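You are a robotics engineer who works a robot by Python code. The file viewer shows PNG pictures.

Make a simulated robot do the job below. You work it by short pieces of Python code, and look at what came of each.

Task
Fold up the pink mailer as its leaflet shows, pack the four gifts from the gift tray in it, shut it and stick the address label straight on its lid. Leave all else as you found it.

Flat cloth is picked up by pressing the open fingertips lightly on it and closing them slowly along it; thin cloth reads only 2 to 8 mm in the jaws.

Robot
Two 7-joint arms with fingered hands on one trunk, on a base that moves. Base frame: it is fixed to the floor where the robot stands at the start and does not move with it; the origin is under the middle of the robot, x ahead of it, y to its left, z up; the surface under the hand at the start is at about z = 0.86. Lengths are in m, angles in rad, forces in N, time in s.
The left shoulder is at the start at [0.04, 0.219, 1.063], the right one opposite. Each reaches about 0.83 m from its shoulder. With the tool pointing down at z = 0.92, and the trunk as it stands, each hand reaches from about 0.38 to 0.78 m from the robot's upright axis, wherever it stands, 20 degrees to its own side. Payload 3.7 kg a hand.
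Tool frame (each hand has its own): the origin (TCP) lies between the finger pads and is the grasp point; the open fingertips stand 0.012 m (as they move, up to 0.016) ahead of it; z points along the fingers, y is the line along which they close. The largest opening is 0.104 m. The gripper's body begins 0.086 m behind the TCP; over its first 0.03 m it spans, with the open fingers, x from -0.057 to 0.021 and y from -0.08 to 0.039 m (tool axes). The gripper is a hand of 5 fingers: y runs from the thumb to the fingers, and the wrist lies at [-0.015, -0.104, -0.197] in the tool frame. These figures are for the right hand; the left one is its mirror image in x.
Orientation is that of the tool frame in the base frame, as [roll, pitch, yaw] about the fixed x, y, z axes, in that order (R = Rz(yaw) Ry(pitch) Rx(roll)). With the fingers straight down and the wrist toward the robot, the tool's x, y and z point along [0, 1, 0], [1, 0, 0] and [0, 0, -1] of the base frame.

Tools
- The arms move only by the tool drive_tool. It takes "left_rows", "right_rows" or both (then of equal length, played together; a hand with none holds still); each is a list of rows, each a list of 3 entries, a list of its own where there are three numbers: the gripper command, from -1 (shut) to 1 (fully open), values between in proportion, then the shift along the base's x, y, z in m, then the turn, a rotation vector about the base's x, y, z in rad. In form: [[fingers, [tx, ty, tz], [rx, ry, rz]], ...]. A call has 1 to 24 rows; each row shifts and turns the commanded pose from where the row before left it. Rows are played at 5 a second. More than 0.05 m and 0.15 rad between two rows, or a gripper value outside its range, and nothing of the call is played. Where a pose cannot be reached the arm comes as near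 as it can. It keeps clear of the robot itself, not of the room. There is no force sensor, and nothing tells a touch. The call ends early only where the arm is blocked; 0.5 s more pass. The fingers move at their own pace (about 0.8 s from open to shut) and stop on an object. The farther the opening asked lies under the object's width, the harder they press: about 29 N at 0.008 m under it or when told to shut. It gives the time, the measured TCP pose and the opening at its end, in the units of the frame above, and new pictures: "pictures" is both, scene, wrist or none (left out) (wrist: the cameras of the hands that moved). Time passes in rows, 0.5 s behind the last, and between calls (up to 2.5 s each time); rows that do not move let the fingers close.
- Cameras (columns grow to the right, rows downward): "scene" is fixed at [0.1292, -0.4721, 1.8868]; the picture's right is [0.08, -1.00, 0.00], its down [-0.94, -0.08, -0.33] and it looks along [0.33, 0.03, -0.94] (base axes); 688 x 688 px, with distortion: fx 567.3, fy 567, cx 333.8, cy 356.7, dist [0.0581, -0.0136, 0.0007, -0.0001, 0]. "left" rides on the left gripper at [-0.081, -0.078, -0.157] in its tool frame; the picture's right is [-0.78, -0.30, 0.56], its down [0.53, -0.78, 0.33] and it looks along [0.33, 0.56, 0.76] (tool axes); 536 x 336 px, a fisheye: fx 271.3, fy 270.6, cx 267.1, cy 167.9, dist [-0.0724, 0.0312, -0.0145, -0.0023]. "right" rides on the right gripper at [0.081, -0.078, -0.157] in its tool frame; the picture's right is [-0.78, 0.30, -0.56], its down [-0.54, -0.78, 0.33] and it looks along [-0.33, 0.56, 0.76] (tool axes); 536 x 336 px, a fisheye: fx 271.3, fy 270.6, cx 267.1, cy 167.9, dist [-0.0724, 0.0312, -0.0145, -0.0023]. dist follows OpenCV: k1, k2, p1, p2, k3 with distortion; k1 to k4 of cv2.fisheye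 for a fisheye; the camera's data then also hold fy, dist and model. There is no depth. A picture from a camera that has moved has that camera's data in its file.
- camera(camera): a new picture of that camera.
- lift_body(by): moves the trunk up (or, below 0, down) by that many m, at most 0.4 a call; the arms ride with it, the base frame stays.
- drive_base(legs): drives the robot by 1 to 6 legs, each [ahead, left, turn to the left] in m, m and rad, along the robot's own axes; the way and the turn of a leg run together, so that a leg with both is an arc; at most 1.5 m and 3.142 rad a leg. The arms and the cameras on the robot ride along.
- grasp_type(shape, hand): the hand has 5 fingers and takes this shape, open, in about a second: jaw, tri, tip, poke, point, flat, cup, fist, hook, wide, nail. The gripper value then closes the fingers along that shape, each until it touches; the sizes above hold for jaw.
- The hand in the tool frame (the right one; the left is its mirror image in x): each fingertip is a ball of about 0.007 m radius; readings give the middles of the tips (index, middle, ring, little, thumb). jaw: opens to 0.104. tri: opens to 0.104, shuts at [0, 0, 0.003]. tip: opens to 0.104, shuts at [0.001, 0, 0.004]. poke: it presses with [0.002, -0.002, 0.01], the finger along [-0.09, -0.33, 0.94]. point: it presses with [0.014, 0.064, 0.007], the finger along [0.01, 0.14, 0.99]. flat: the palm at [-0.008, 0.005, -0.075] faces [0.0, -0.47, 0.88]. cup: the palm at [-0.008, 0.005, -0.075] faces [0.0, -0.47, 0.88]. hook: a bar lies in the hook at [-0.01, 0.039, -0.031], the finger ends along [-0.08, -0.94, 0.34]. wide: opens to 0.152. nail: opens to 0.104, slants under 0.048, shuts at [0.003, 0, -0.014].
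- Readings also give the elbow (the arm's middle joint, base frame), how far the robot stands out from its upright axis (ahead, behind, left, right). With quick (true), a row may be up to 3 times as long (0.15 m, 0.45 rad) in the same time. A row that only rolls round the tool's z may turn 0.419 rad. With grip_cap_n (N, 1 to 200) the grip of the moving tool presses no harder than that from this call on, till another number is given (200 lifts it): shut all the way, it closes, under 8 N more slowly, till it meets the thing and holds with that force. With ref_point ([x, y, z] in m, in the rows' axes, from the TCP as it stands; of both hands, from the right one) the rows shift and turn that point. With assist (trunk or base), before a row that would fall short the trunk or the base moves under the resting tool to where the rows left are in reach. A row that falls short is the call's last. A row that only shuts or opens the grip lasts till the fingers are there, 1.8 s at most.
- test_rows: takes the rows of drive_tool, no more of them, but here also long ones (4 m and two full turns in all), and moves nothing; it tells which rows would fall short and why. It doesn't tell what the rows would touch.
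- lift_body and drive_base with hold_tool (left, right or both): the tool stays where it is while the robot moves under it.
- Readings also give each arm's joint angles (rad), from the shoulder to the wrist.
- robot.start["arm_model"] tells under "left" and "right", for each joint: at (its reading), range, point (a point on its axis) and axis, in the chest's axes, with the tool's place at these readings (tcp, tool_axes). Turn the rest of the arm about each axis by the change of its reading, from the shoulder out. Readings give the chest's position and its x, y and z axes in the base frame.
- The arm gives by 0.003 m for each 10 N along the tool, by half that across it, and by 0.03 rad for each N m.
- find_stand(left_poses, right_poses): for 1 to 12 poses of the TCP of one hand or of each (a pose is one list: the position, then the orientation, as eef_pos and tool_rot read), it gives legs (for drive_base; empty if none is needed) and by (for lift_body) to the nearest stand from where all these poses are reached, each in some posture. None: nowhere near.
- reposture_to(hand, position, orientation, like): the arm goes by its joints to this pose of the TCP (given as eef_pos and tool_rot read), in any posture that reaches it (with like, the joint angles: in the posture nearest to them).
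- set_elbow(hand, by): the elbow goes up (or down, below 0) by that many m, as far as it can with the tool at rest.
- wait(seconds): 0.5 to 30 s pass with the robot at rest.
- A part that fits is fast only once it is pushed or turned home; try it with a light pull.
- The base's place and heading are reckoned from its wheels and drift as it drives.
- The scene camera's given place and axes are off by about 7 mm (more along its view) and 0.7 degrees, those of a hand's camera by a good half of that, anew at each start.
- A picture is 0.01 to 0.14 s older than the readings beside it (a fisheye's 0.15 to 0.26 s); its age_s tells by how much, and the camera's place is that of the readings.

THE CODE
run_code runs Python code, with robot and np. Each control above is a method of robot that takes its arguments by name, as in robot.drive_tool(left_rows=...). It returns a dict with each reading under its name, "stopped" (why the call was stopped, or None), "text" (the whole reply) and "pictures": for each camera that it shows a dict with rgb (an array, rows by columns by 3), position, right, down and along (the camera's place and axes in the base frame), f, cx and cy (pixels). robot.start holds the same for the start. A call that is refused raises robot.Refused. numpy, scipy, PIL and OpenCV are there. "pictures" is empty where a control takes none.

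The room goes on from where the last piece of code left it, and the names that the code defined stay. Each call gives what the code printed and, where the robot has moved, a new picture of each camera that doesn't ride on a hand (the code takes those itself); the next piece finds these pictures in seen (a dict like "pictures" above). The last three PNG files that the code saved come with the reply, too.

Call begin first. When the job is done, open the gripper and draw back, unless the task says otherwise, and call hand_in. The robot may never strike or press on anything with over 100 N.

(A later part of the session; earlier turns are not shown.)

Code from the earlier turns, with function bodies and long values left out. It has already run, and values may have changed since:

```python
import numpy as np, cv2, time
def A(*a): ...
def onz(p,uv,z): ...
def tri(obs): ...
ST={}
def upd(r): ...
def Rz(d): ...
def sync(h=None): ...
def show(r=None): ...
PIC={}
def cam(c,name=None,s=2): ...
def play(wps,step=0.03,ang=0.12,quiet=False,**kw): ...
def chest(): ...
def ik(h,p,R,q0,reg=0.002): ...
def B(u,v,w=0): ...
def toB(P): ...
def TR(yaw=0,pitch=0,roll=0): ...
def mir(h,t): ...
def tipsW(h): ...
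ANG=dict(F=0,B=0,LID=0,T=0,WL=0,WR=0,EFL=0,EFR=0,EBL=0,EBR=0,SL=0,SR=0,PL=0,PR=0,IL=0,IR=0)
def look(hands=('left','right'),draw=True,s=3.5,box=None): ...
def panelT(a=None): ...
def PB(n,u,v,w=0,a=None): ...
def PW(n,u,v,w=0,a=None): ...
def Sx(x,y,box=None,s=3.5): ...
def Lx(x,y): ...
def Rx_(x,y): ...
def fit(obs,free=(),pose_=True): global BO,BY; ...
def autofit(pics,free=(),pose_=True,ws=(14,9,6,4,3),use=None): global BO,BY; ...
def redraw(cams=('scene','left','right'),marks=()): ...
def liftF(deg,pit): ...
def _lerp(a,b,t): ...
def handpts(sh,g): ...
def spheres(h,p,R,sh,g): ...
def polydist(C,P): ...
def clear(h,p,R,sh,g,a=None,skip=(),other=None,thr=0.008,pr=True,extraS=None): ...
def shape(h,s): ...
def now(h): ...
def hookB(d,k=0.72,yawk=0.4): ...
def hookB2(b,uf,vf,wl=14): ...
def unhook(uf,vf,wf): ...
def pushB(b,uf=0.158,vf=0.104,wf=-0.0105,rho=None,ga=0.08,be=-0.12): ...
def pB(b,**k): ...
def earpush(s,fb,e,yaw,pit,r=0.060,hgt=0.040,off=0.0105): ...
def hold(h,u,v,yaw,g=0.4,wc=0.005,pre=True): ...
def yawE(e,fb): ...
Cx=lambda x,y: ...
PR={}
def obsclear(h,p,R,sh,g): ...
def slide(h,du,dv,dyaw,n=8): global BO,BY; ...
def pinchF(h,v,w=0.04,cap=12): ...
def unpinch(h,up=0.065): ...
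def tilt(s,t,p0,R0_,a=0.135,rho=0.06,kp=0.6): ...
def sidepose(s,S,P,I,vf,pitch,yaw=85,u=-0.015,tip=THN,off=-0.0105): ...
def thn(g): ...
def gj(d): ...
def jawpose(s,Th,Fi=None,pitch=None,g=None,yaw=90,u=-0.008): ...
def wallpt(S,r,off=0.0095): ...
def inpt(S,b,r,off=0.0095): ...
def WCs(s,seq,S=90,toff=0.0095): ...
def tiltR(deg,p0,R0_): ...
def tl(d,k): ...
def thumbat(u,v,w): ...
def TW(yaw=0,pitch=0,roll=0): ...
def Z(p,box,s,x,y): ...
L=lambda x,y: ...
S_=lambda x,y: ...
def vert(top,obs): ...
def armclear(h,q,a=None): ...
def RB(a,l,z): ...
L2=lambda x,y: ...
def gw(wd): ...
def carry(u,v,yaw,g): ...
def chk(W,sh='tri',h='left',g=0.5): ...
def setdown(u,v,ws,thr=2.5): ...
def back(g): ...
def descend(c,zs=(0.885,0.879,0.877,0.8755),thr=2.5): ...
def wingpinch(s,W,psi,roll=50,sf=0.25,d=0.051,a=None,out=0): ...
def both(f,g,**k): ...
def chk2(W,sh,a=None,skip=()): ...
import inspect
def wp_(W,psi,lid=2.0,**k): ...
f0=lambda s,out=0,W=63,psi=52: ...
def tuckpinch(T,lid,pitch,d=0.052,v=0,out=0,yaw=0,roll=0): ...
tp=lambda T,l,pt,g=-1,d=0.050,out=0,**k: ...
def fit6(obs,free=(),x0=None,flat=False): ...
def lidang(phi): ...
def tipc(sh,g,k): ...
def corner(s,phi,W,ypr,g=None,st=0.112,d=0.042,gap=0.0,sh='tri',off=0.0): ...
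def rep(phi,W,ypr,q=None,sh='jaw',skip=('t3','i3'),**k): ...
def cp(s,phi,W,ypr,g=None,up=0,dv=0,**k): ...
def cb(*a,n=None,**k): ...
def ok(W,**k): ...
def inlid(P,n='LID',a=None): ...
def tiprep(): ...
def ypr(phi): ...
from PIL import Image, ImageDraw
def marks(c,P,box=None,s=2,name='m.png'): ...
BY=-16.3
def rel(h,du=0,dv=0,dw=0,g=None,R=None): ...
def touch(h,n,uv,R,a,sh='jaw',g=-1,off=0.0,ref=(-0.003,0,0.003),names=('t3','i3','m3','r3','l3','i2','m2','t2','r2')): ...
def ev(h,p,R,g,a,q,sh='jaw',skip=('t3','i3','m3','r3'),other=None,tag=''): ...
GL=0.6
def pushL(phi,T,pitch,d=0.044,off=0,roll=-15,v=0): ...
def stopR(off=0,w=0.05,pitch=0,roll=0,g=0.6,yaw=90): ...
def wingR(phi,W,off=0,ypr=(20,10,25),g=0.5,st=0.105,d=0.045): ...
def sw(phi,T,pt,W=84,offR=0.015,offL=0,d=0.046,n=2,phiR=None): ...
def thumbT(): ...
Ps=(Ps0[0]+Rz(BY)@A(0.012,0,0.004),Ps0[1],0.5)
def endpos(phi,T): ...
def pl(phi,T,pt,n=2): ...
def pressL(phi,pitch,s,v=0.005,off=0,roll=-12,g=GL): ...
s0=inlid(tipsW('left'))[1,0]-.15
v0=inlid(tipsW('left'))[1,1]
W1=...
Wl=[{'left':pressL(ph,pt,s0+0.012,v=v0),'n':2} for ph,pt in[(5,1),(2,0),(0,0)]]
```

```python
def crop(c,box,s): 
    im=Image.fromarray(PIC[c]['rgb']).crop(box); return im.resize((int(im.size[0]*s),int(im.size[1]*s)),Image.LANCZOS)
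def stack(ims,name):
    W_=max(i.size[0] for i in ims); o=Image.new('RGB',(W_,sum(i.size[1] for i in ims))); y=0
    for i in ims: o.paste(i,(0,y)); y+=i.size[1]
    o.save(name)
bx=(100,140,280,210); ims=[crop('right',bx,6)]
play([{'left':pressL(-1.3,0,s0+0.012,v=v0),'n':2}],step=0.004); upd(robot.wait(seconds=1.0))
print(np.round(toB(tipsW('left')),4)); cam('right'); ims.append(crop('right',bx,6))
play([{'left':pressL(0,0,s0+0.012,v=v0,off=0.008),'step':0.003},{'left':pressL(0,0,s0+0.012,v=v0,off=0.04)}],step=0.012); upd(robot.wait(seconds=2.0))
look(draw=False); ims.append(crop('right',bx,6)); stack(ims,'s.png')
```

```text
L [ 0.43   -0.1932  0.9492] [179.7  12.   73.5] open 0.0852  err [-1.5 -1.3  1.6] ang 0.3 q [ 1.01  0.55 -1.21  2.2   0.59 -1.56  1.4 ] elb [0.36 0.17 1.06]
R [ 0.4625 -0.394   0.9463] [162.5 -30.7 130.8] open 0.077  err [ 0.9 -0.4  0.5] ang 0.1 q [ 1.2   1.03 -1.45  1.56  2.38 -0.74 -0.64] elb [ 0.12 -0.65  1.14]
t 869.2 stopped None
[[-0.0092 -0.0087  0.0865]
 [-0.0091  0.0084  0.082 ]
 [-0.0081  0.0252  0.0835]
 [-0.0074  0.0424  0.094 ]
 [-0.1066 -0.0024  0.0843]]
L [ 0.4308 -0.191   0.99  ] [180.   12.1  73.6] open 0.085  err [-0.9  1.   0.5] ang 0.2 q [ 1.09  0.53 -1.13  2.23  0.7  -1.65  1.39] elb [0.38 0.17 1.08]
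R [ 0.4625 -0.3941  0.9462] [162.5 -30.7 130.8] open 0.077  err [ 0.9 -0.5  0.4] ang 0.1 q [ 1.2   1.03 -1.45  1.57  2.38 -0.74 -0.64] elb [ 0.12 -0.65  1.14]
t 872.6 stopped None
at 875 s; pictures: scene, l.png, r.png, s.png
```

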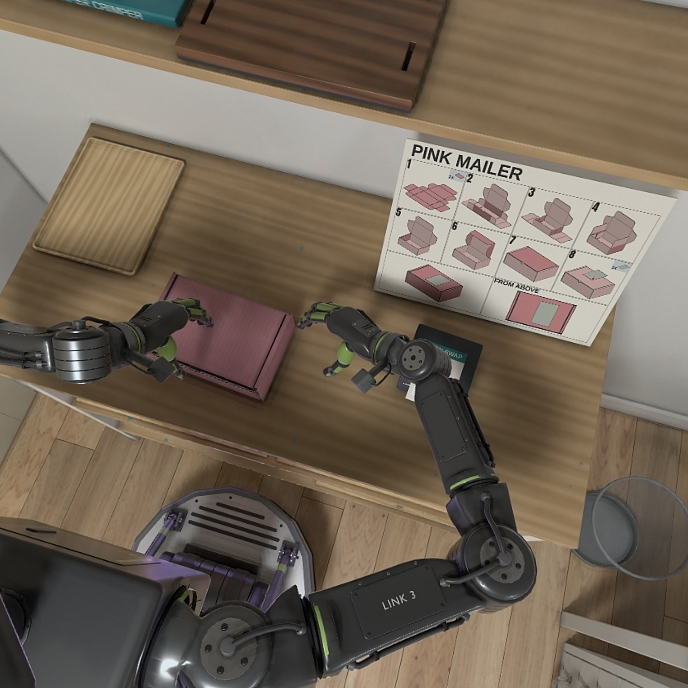

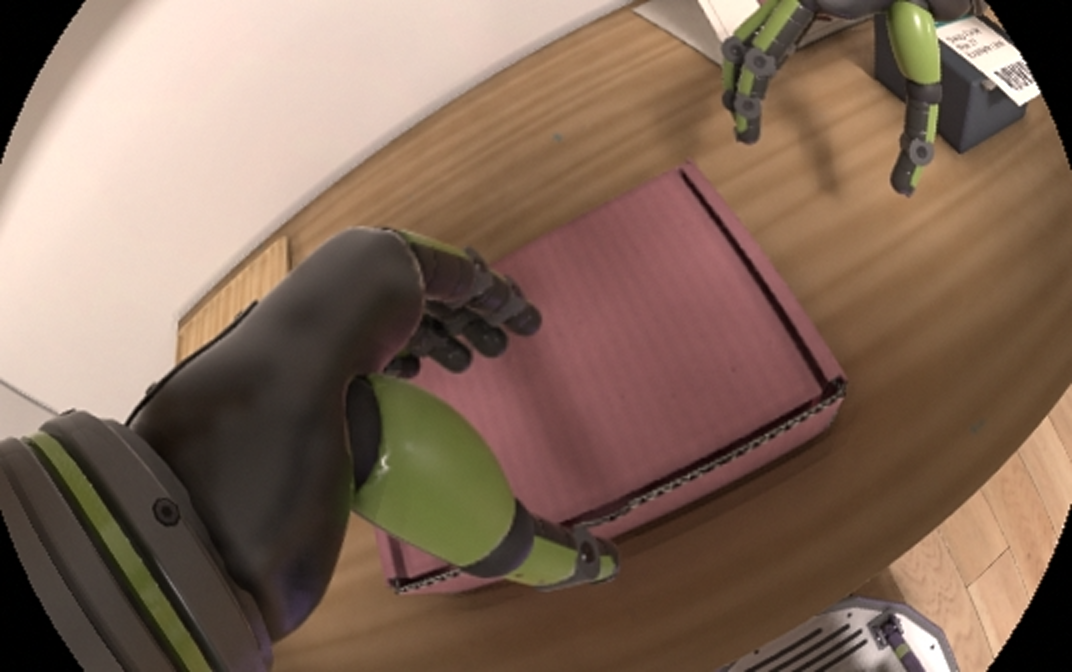

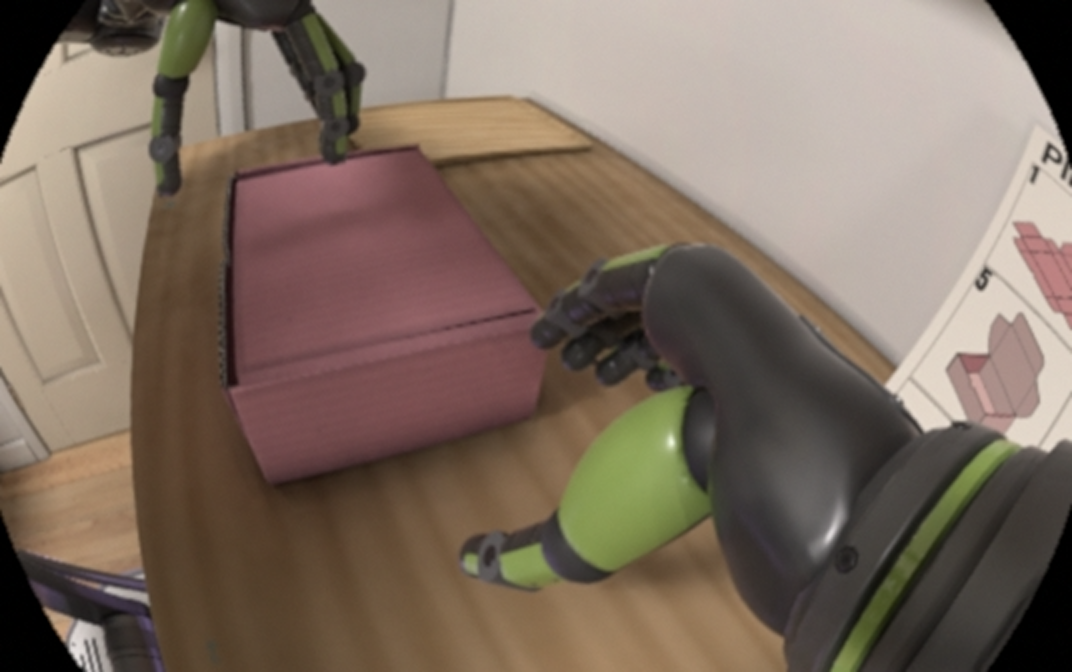

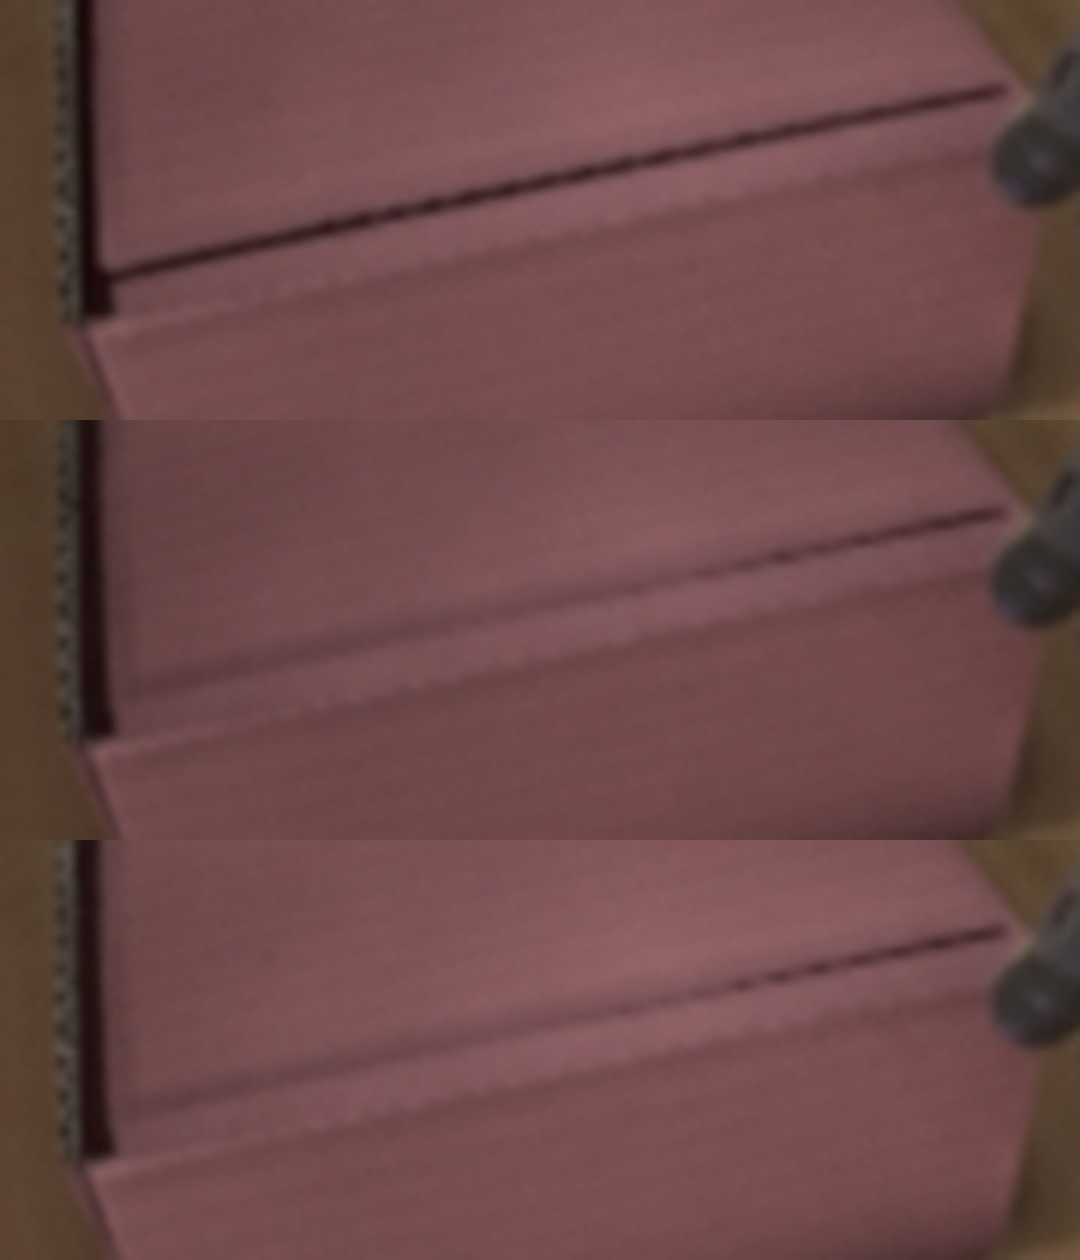

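```python
ANG.update(B=89,LID=91.5,T=88,WL=95,WR=89)
Wl=[{'left':(B(-0.03,0.10,0.20),TR(0,0,-12),GL),'right':(B(0.02,-0.20,0.19),TR(35,15,22),0.5)},{'left':(B(-0.02,0.20,0.22),TR(0,0,-15),GL),'right':(B(0.04,-0.33,0.21),TR(-25,25,8),0.5)}]
chk2(Wl,'jaw'); assert ok(Wl)
play(Wl,step=0.03); upd(robot.wait(seconds=0.5))
look(draw=False)
crop('scene',(370,130,688,430),3.8).save('s.png')
```

```text
left hand (40, '', '') arm 189 err 0.0 elbow z 1.08 printer 348
right hand (40, '', '') arm 240 err 0.0 elbow z 1.15 printer 85
L [ 0.5221 -0.011   1.0828] [180.   15.   73.5] open 0.085  err [-0.4 -0.7  2. ] ang 0.1 q [ 1.12  1.05 -0.73  2.06  1.26 -1.44  0.86] elb [0.31 0.3  1.13]
R [ 0.4333 -0.5367  1.0712] [155.   -7.3  52. ] open 0.077  err [ 2.3 -0.9  0.4] ang 0.2 q [ 1.7   1.23 -1.66  2.33  0.53 -1.5   1.69] elb [ 0.07 -0.67  1.21]
t 878.7 stopped None
at 879 s; pictures: scene, l.png, r.png, s.png
```

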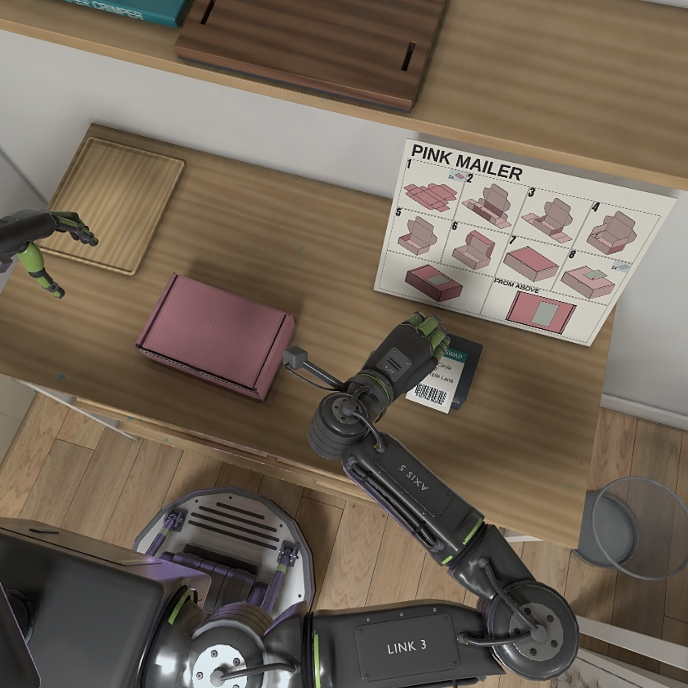

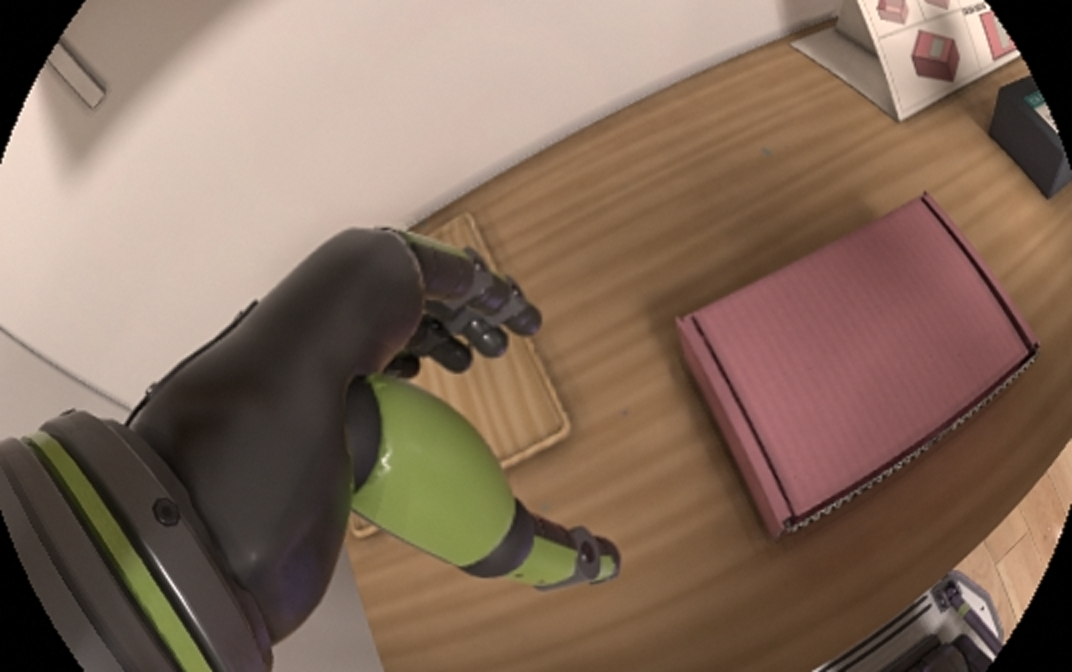

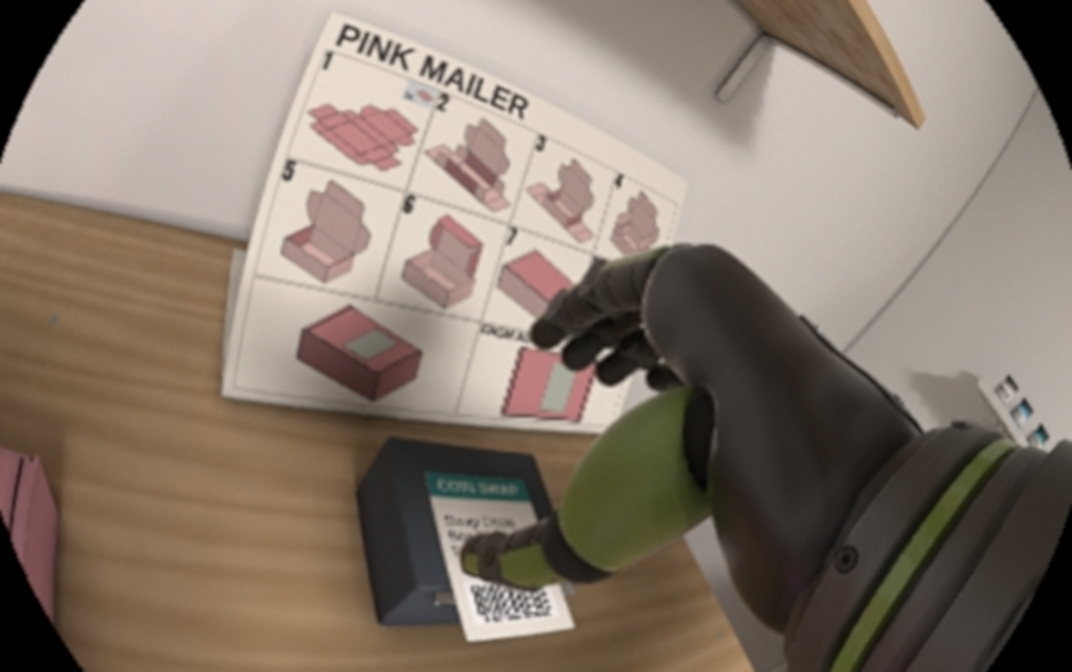

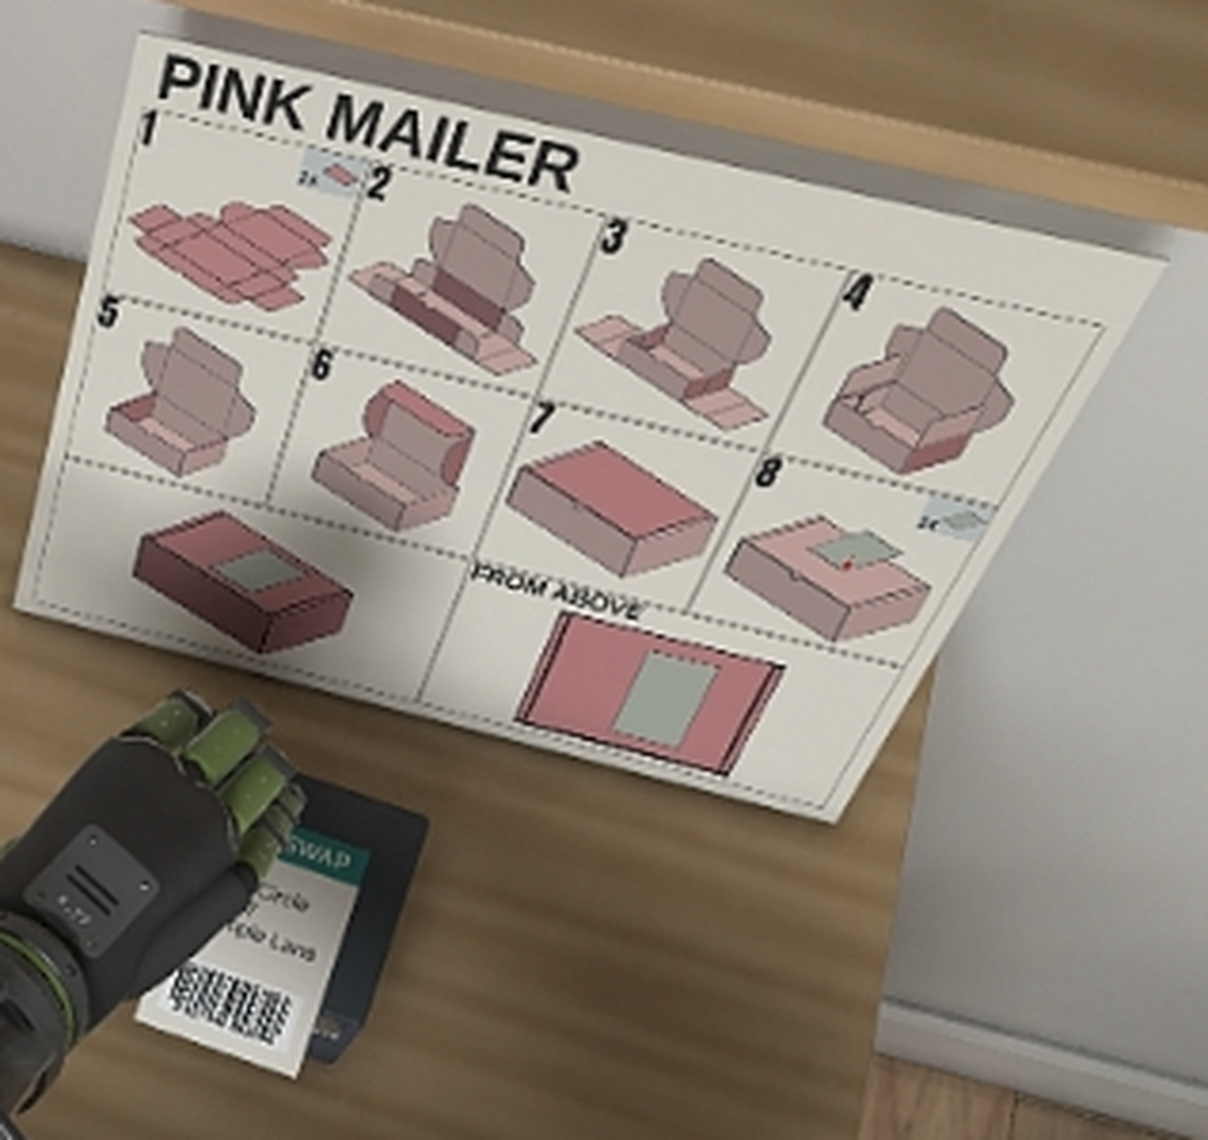

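```python
crop('scene',(498,280,588,344),12).save('s.png')
Hh=cv2.getPerspectiveTransform(np.float32([(562,612),(784,665),(729,775),(516,719)]),np.float32([(0.080,0.121),(0.080,-0.121),(-0.080,-0.121),(-0.080,0.121)]))
Lq=cv2.perspectiveTransform(np.float32([[(651,650),(720,666),(679,748),(613,731)]]),Hh)[0]; print(np.round(Lq,4),np.round(Lq.mean(0),4))
crop('right',(170,205,310,335),8).save('r.png')
print(PR)
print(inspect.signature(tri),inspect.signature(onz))
```

```text
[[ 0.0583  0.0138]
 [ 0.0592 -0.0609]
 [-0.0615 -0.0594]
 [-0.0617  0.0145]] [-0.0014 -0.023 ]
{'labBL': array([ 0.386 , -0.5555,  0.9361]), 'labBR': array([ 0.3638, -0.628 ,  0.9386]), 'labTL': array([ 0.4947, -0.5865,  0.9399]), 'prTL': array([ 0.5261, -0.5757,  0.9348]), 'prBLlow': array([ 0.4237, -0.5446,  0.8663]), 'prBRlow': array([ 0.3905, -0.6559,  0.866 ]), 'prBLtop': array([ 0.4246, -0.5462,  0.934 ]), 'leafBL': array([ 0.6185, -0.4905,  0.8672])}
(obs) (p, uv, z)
at 879 s; pictures: s.png, r.png
```

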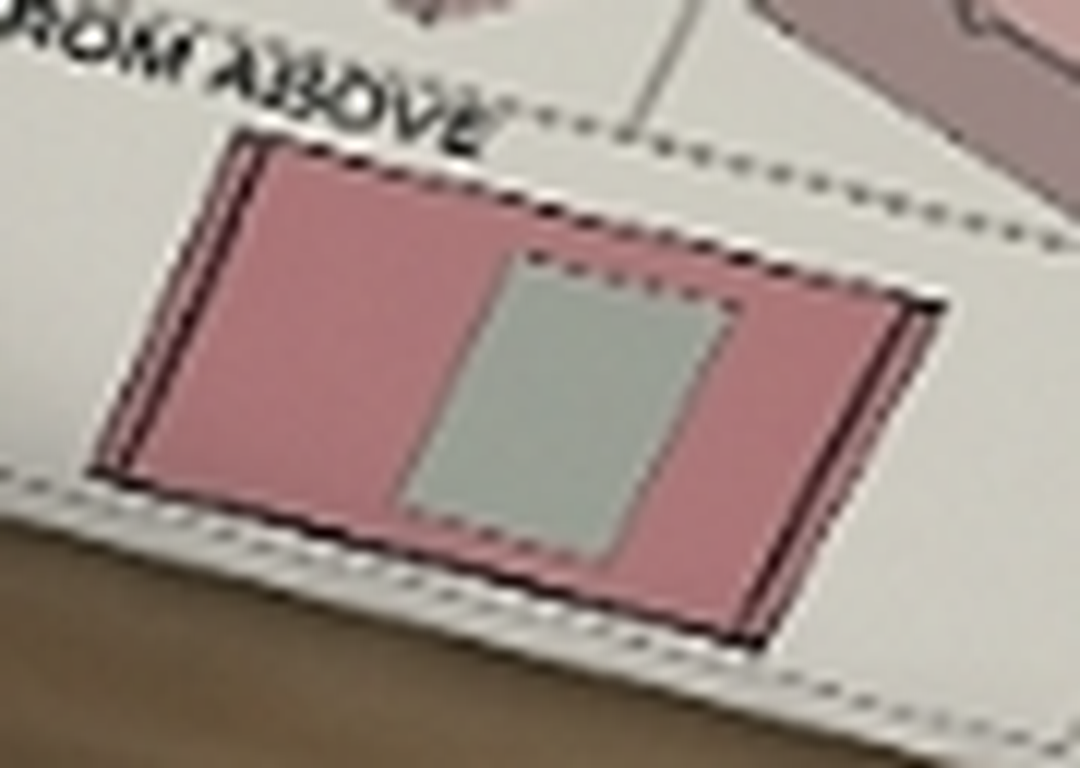

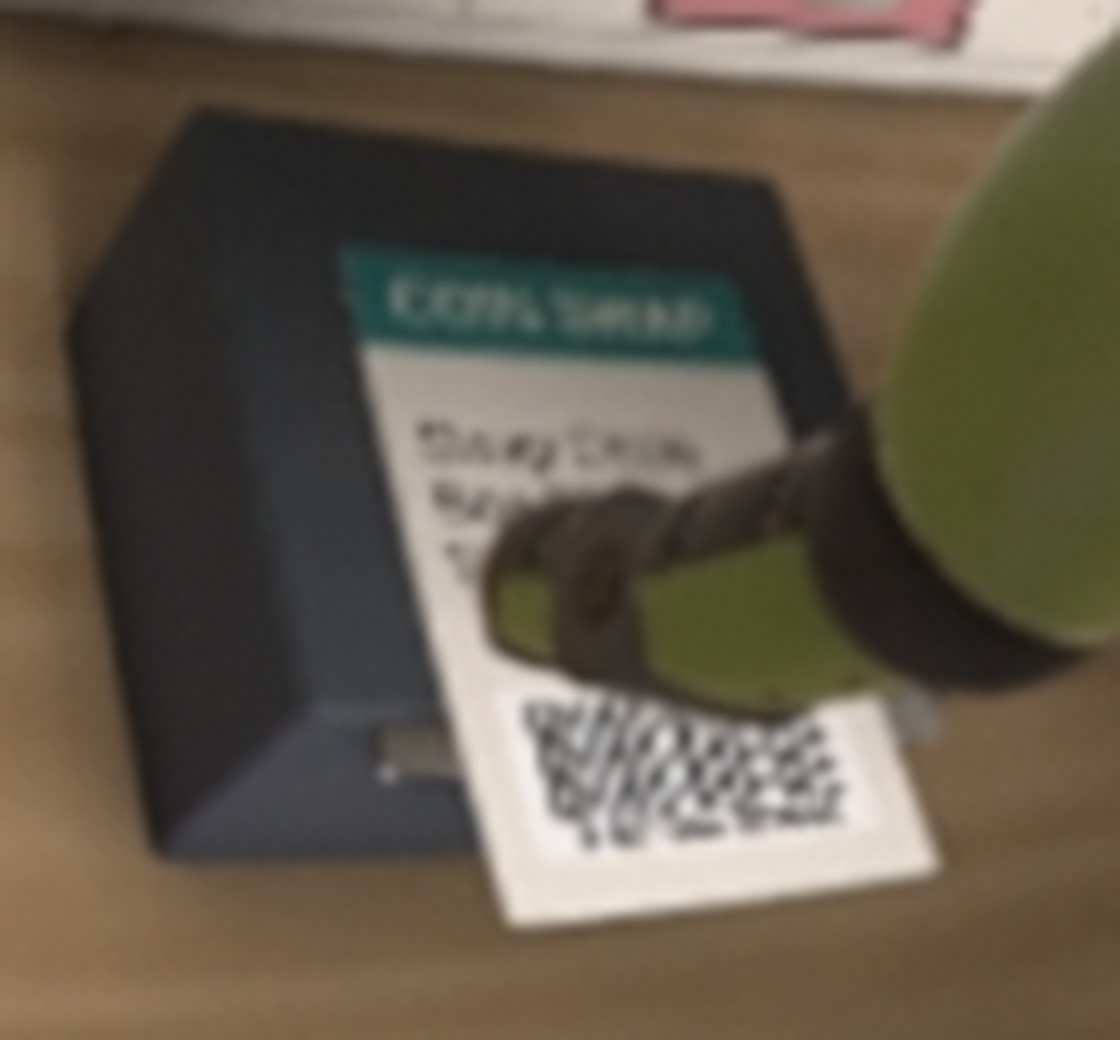

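```python
S38=lambda x,y:Sx(x,y,(370,130,688,430),3.8)
R8=lambda x,y:(PIC['right'],A((x+0.5)/8-0.5+170,(y+0.5)/8-0.5+205))
for n,o in dict(BL=[S38(135,1018),R8(509,925)],BR=[S38(298,1078),R8(940,868)],TR=[S38(369,852),R8(735,282)],prTR=[S38(430,820),R8(773,183)]).items(): print(n,tri(o))
for n,c in dict(TL=(340,247),lipL=(385,772),lipL0=(378,735),prFL=(310,708)).items(): print(n,onz(*R8(*c),0.937),np.round(toB(onz(*R8(*c),0.937)),4))
print(ST.get('base_pos'),[k for k in ST.keys()])
r=upd(robot.drive_base(legs=[[-0.13,0.015,-0.086]])); print(r['stopped']); sync('left'); sync('right'); show()
```

```text
BL (array([ 0.3846, -0.5547,  0.9374]), [0.8187798108088626, 1.195802213685165])
BR (array([ 0.3634, -0.6283,  0.937 ]), [0.6642611612927096, 0.8353051054153918])
TR (array([ 0.4723, -0.6587,  0.9381]), [0.7582151171245677, 0.932777274083972])
prTR (array([ 0.4928, -0.6878,  0.9321]), [0.6360768119846285, 0.7343549920500545])
TL [[ 0.4927 -0.5861  0.937 ]] [[ 0.1134 -0.3609  0.0762]]
lipL [[ 0.4102 -0.549   0.937 ]] [[ 0.0237 -0.3486  0.0762]]
lipL0 [[ 0.4156 -0.5509  0.937 ]] [[ 0.0295 -0.3489  0.0762]]
prFL [[ 0.4223 -0.5432  0.937 ]] [[ 0.0337 -0.3395  0.0762]]
None ['stopped', 'time', 'left_eef_pos', 'left_tool_rot', 'left_opening', 'left_shape', 'left_fingertips', 'left_joint angles', 'left_elbow', 'right_eef_pos', 'right_tool_rot', 'right_opening', 'right_shape', 'right_fingertips', 'right_joint angles', 'right_elbow', 'trunk travel left (down, up)', 'robot x, y, heading', 'stands out', 'chest position', 'chest axes', 'arm_model', "right joints allow a turn about the tool's z of", "left joints allow a turn about the tool's z of", 'left hand out of reach, approached as far as the arm can', 'stopped in leg 1', 'right hand out of reach, approached as far as the arm can']
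None
L [ 0.4073 -0.0076  1.0817] [-180.    15.    68.7] open 0.085  err [0. 0. 0.] ang 0.0 q [ 1.12  1.05 -0.73  2.05  1.26 -1.44  0.86] elb [0.22 0.33 1.13]
R [ 0.2754 -0.5226  1.0711] [154.9  -7.3  47.2] open 0.077  err [0. 0. 0.] ang 0.0 q [ 1.7   1.23 -1.66  2.33  0.53 -1.5   1.68] elb [-0.09 -0.62  1.2 ]
t 881.1 stopped None
at 881 s; pictures: scene
```

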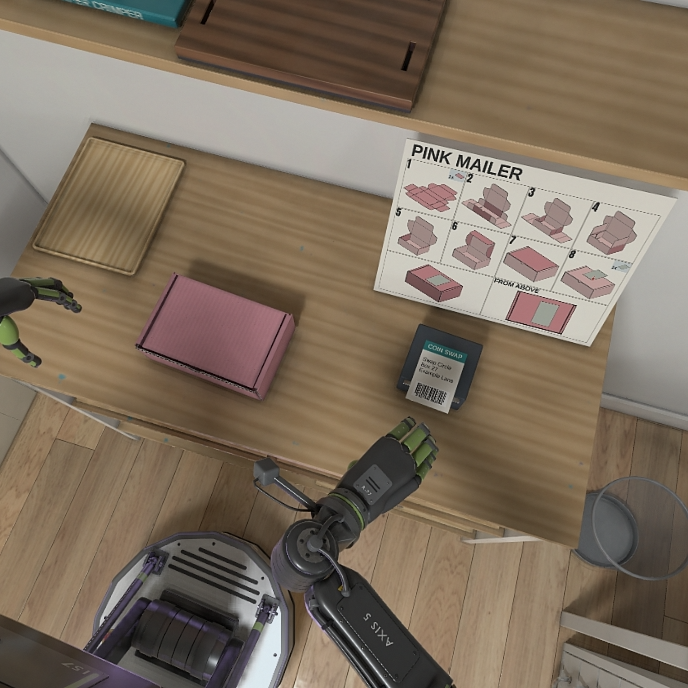

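```python
LF=A(0.374,-0.5915,0.9373); LY=-15.9
def labpose(back=0,pitch=74,inn=0.011,up=0):
    R=TW(LY,pitch,0); return LF+Rz(LY)@A(inn-back,0,up)-R[:,2]*0.003,R
def tabledist(C,r):
    e=(C[:,:2]-A(0.36,0))@A(np.cos(np.radians(-11.5)),np.sin(np.radians(-11.5))); z=C[:,2]-0.859
    return np.where(e>0,z,np.where(z>0,np.hypot(e,z),-e))-r
def evR(p,R,g,q,tag=''):
    qq,e,ea,elb=ik('right',p,R,q); S,N=handpts('tri',g); C=p+S[:,:3]@R.T; d=tabledist(C,S[:,3]); j=d.argmin()
    print(tag,'err %.3f'%(e+ea/3),np.round(qq,2),'elb',np.round(elb,2),'table',round(d[j]*1000),N[j]); return qq
print(ST['robot x, y, heading'],ST['chest position'],ST['trunk travel left (down, up)'])
q=np.array(ST['right_joint angles'])
for tag,(p,R) in [('mid',(labpose(0.08,50,up=0.08))),('pre',labpose(0.05)),('grasp',labpose()),('up',labpose(0.05,up=0.08)),('over',(B(-0.045,-0.023,0.16),TR(0,74,0))),('lay',(B(-0.045,-0.023,0.10),TR(0,74,0))),('out',(B(-0.11,-0.023,0.10),TR(0,74,0)))]:
    q=evR(p,R,-0.6,q,tag)
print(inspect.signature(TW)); print(np.round(TW(LY,74,0),2))
```

```text
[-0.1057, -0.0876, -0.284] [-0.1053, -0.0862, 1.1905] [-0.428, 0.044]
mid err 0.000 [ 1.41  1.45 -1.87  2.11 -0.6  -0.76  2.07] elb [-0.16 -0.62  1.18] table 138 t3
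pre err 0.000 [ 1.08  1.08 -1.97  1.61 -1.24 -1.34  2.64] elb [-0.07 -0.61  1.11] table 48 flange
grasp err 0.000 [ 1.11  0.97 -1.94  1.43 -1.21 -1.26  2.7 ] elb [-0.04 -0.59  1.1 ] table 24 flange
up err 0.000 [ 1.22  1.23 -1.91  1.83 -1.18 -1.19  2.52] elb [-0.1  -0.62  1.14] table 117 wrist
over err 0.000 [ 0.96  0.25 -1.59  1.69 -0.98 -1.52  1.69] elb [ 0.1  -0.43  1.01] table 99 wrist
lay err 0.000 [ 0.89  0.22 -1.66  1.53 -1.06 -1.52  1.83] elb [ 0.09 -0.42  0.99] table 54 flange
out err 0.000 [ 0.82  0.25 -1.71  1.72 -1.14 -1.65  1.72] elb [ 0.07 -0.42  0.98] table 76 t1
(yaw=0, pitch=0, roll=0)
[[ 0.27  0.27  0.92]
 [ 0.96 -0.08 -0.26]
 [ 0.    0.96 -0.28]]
at 881 s; pictures: none, as the robot has not moved
```

```python
shape('right','tri'); sync('right')
Wl=[{'right':labpose(0.08,50,up=0.08)+(-0.4,),'left':(B(-0.05,0.08,0.20),TR(-25,5,-15),0.0)},{'right':labpose(0.045,up=0.0)+(-0.4,),'left':(B(-0.03,-0.03,0.17),TR(-40,15,-20),0.0)}]
chk2(Wl,'jaw'); assert ok(Wl)
play(Wl,step=0.025); upd(robot.wait(seconds=0.5))
look(draw=False)
LC=[(0.3846,-0.5547,0.9374),(0.3634,-0.6283,0.937),(0.4723,-0.6587,0.938),(0.4927,-0.5861,0.9375)]
PP=np.vstack([tipsW('right'),LC]); marks('right',PP,None,2.5,'r.png'); marks('left',PP,None,2.5,'l.png'); marks('scene',PP,(330,300,530,500),5.5,'s.png')
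```

```text
left hand (40, '', '') arm 178 err 0.0 elbow z 1.07 printer 298
right hand (40, '', '') arm 292 err 0.0 elbow z 1.1 printer 20
L [ 0.4487 -0.2287  1.0302] [164.1  19.1  28. ] open 0.0515  err [ 0.5 -0.5 -0.6] ang 0.3 q [ 1.08  0.48 -0.83  1.51  1.33 -1.06  0.12] elb [0.28 0.17 1.07]
R [ 0.3364 -0.581   0.9394] [106.   -0.2  74.3] open 0.0281  err [-2.1  0.4  1.3] ang 0.3 q [ 1.04  1.09 -1.9   1.62 -1.26 -1.31  2.63] elb [-0.07 -0.61  1.1 ]
t 884.9 stopped None
at 885 s; pictures: scene, r.png, l.png, s.png
```

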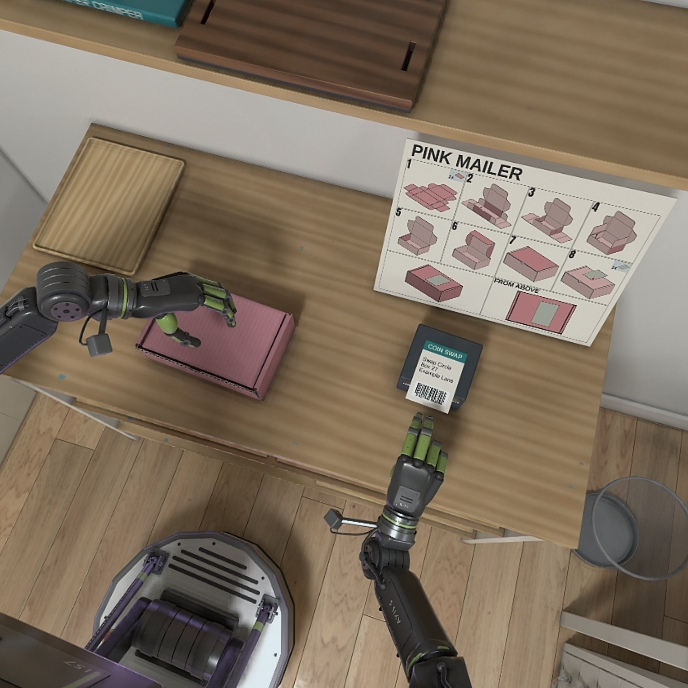

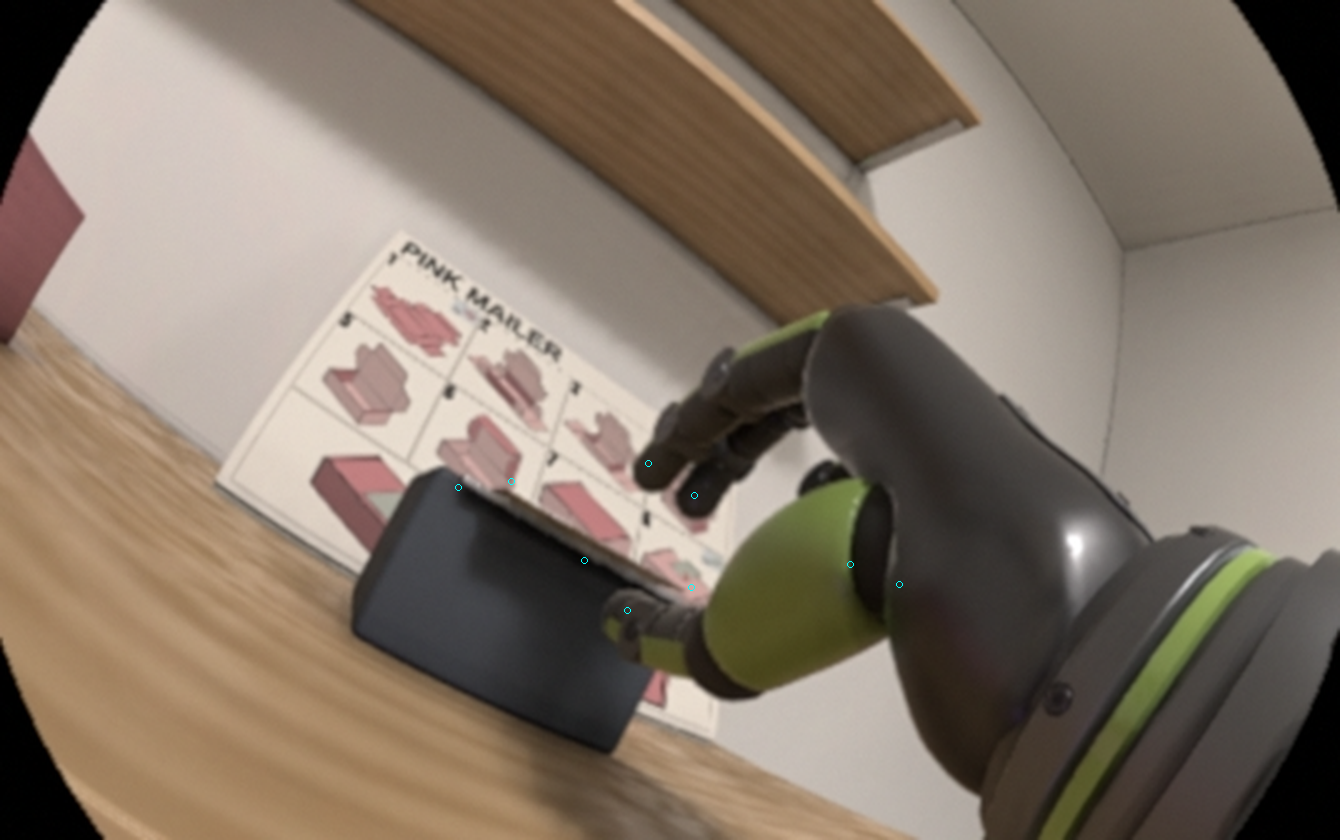

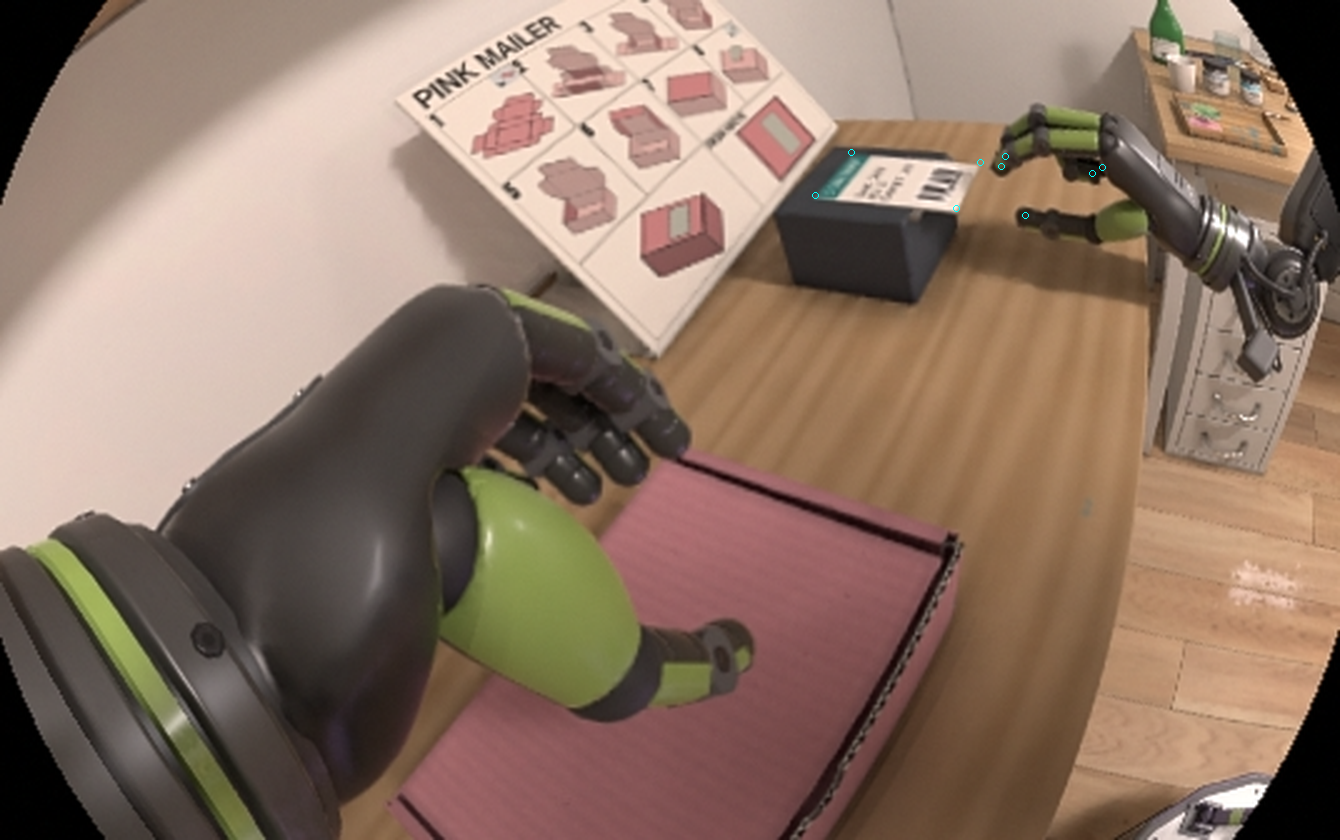

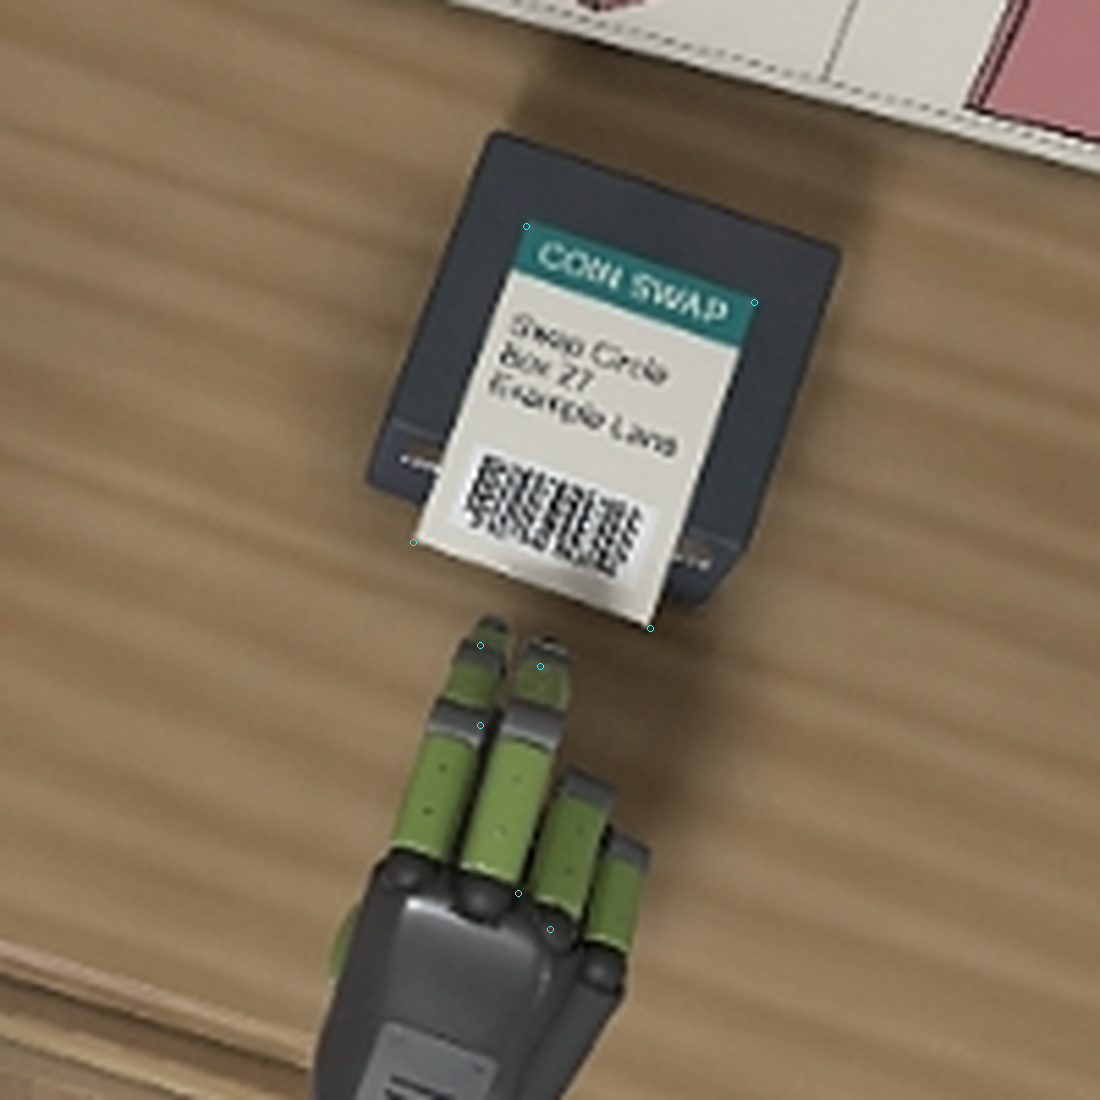

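```python
Wl=[{'right':labpose(0.012,up=-0.0012,inn=0.012)+(-0.4,)},{'right':labpose(0,up=-0.0012,inn=0.012)+(-0.4,),'step':0.005}]
assert ok(Wl); play(Wl,step=0.012); upd(robot.wait(seconds=0.5))
cam('left'); ims=[crop('left',(300,30,460,130),7)]
print(np.round((tipsW('right')[[0,1,4]]-LF)@Rz(LY),4))
play([{'right':labpose(0,up=-0.0012,inn=0.012)+(-0.75,),'n':2},{'right':labpose(0,up=-0.0012,inn=0.012)+(-1,),'n':1}],grip_cap_n=10); upd(robot.wait(seconds=0.6)); show()
print(np.round((tipsW('right')[[0,1,4]]-LF)@Rz(LY),4))
look(draw=False); ims.append(crop('left',(300,30,460,130),7)); stack(ims,'l.png'); crop('scene',(330,300,530,500),5).save('s.png')
```

```text
L [ 0.4484 -0.2296  1.0291] [164.2  19.1  28.1] open 0.0515  err [ 0.2 -1.4 -1.7] ang 0.2 q [ 1.08  0.48 -0.83  1.51  1.32 -1.06  0.12] elb [0.28 0.17 1.07]
R [ 0.3826 -0.5947  0.9371] [106.1  -0.2  74.3] open 0.0281  err [-0.2 -0.7  0.2] ang 0.3 q [ 1.06  0.98 -1.86  1.45 -1.24 -1.23  2.68] elb [-0.04 -0.6   1.09]
t 887.0 stopped None
[[ 0.0173  0.0089  0.0202]
 [ 0.0178 -0.0099  0.0199]
 [ 0.0045 -0.0009 -0.0232]]
L [ 0.4481 -0.2297  1.0292] [164.   19.2  28.1] open 0.0515  err [-0.1 -1.5 -1.6] ang 0.2 q [ 1.08  0.48 -0.83  1.51  1.32 -1.06  0.12] elb [0.28 0.17 1.07]
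R [ 0.3819 -0.5942  0.9379] [106.   -0.2  74.4] open 0.0001  err [-0.9 -0.2  1. ] ang 0.4 q [ 1.06  0.98 -1.86  1.45 -1.24 -1.23  2.69] elb [-0.04 -0.6   1.09]
t 890.3 stopped None
L [ 0.4482 -0.2297  1.0291] [164.   19.2  28.2] open 0.0515  err [-0.  -1.5 -1.7] ang 0.1 q [ 1.08  0.48 -0.83  1.51  1.32 -1.06  0.12] elb [0.28 0.17 1.07]
R [ 0.381  -0.5947  0.9365] [106.   -0.2  74.4] open 0.0001  err [-1.8 -0.7 -0.4] ang 0.4 q [ 1.06  0.99 -1.86  1.45 -1.24 -1.23  2.68] elb [-0.05 -0.6   1.09]
t 890.9 stopped None
[[ 0.0135  0.0065  0.0035]
 [ 0.0114 -0.0096  0.0034]
 [ 0.0084 -0.0005 -0.0087]]
at 891 s; pictures: scene, r.png, l.png, s.png
```

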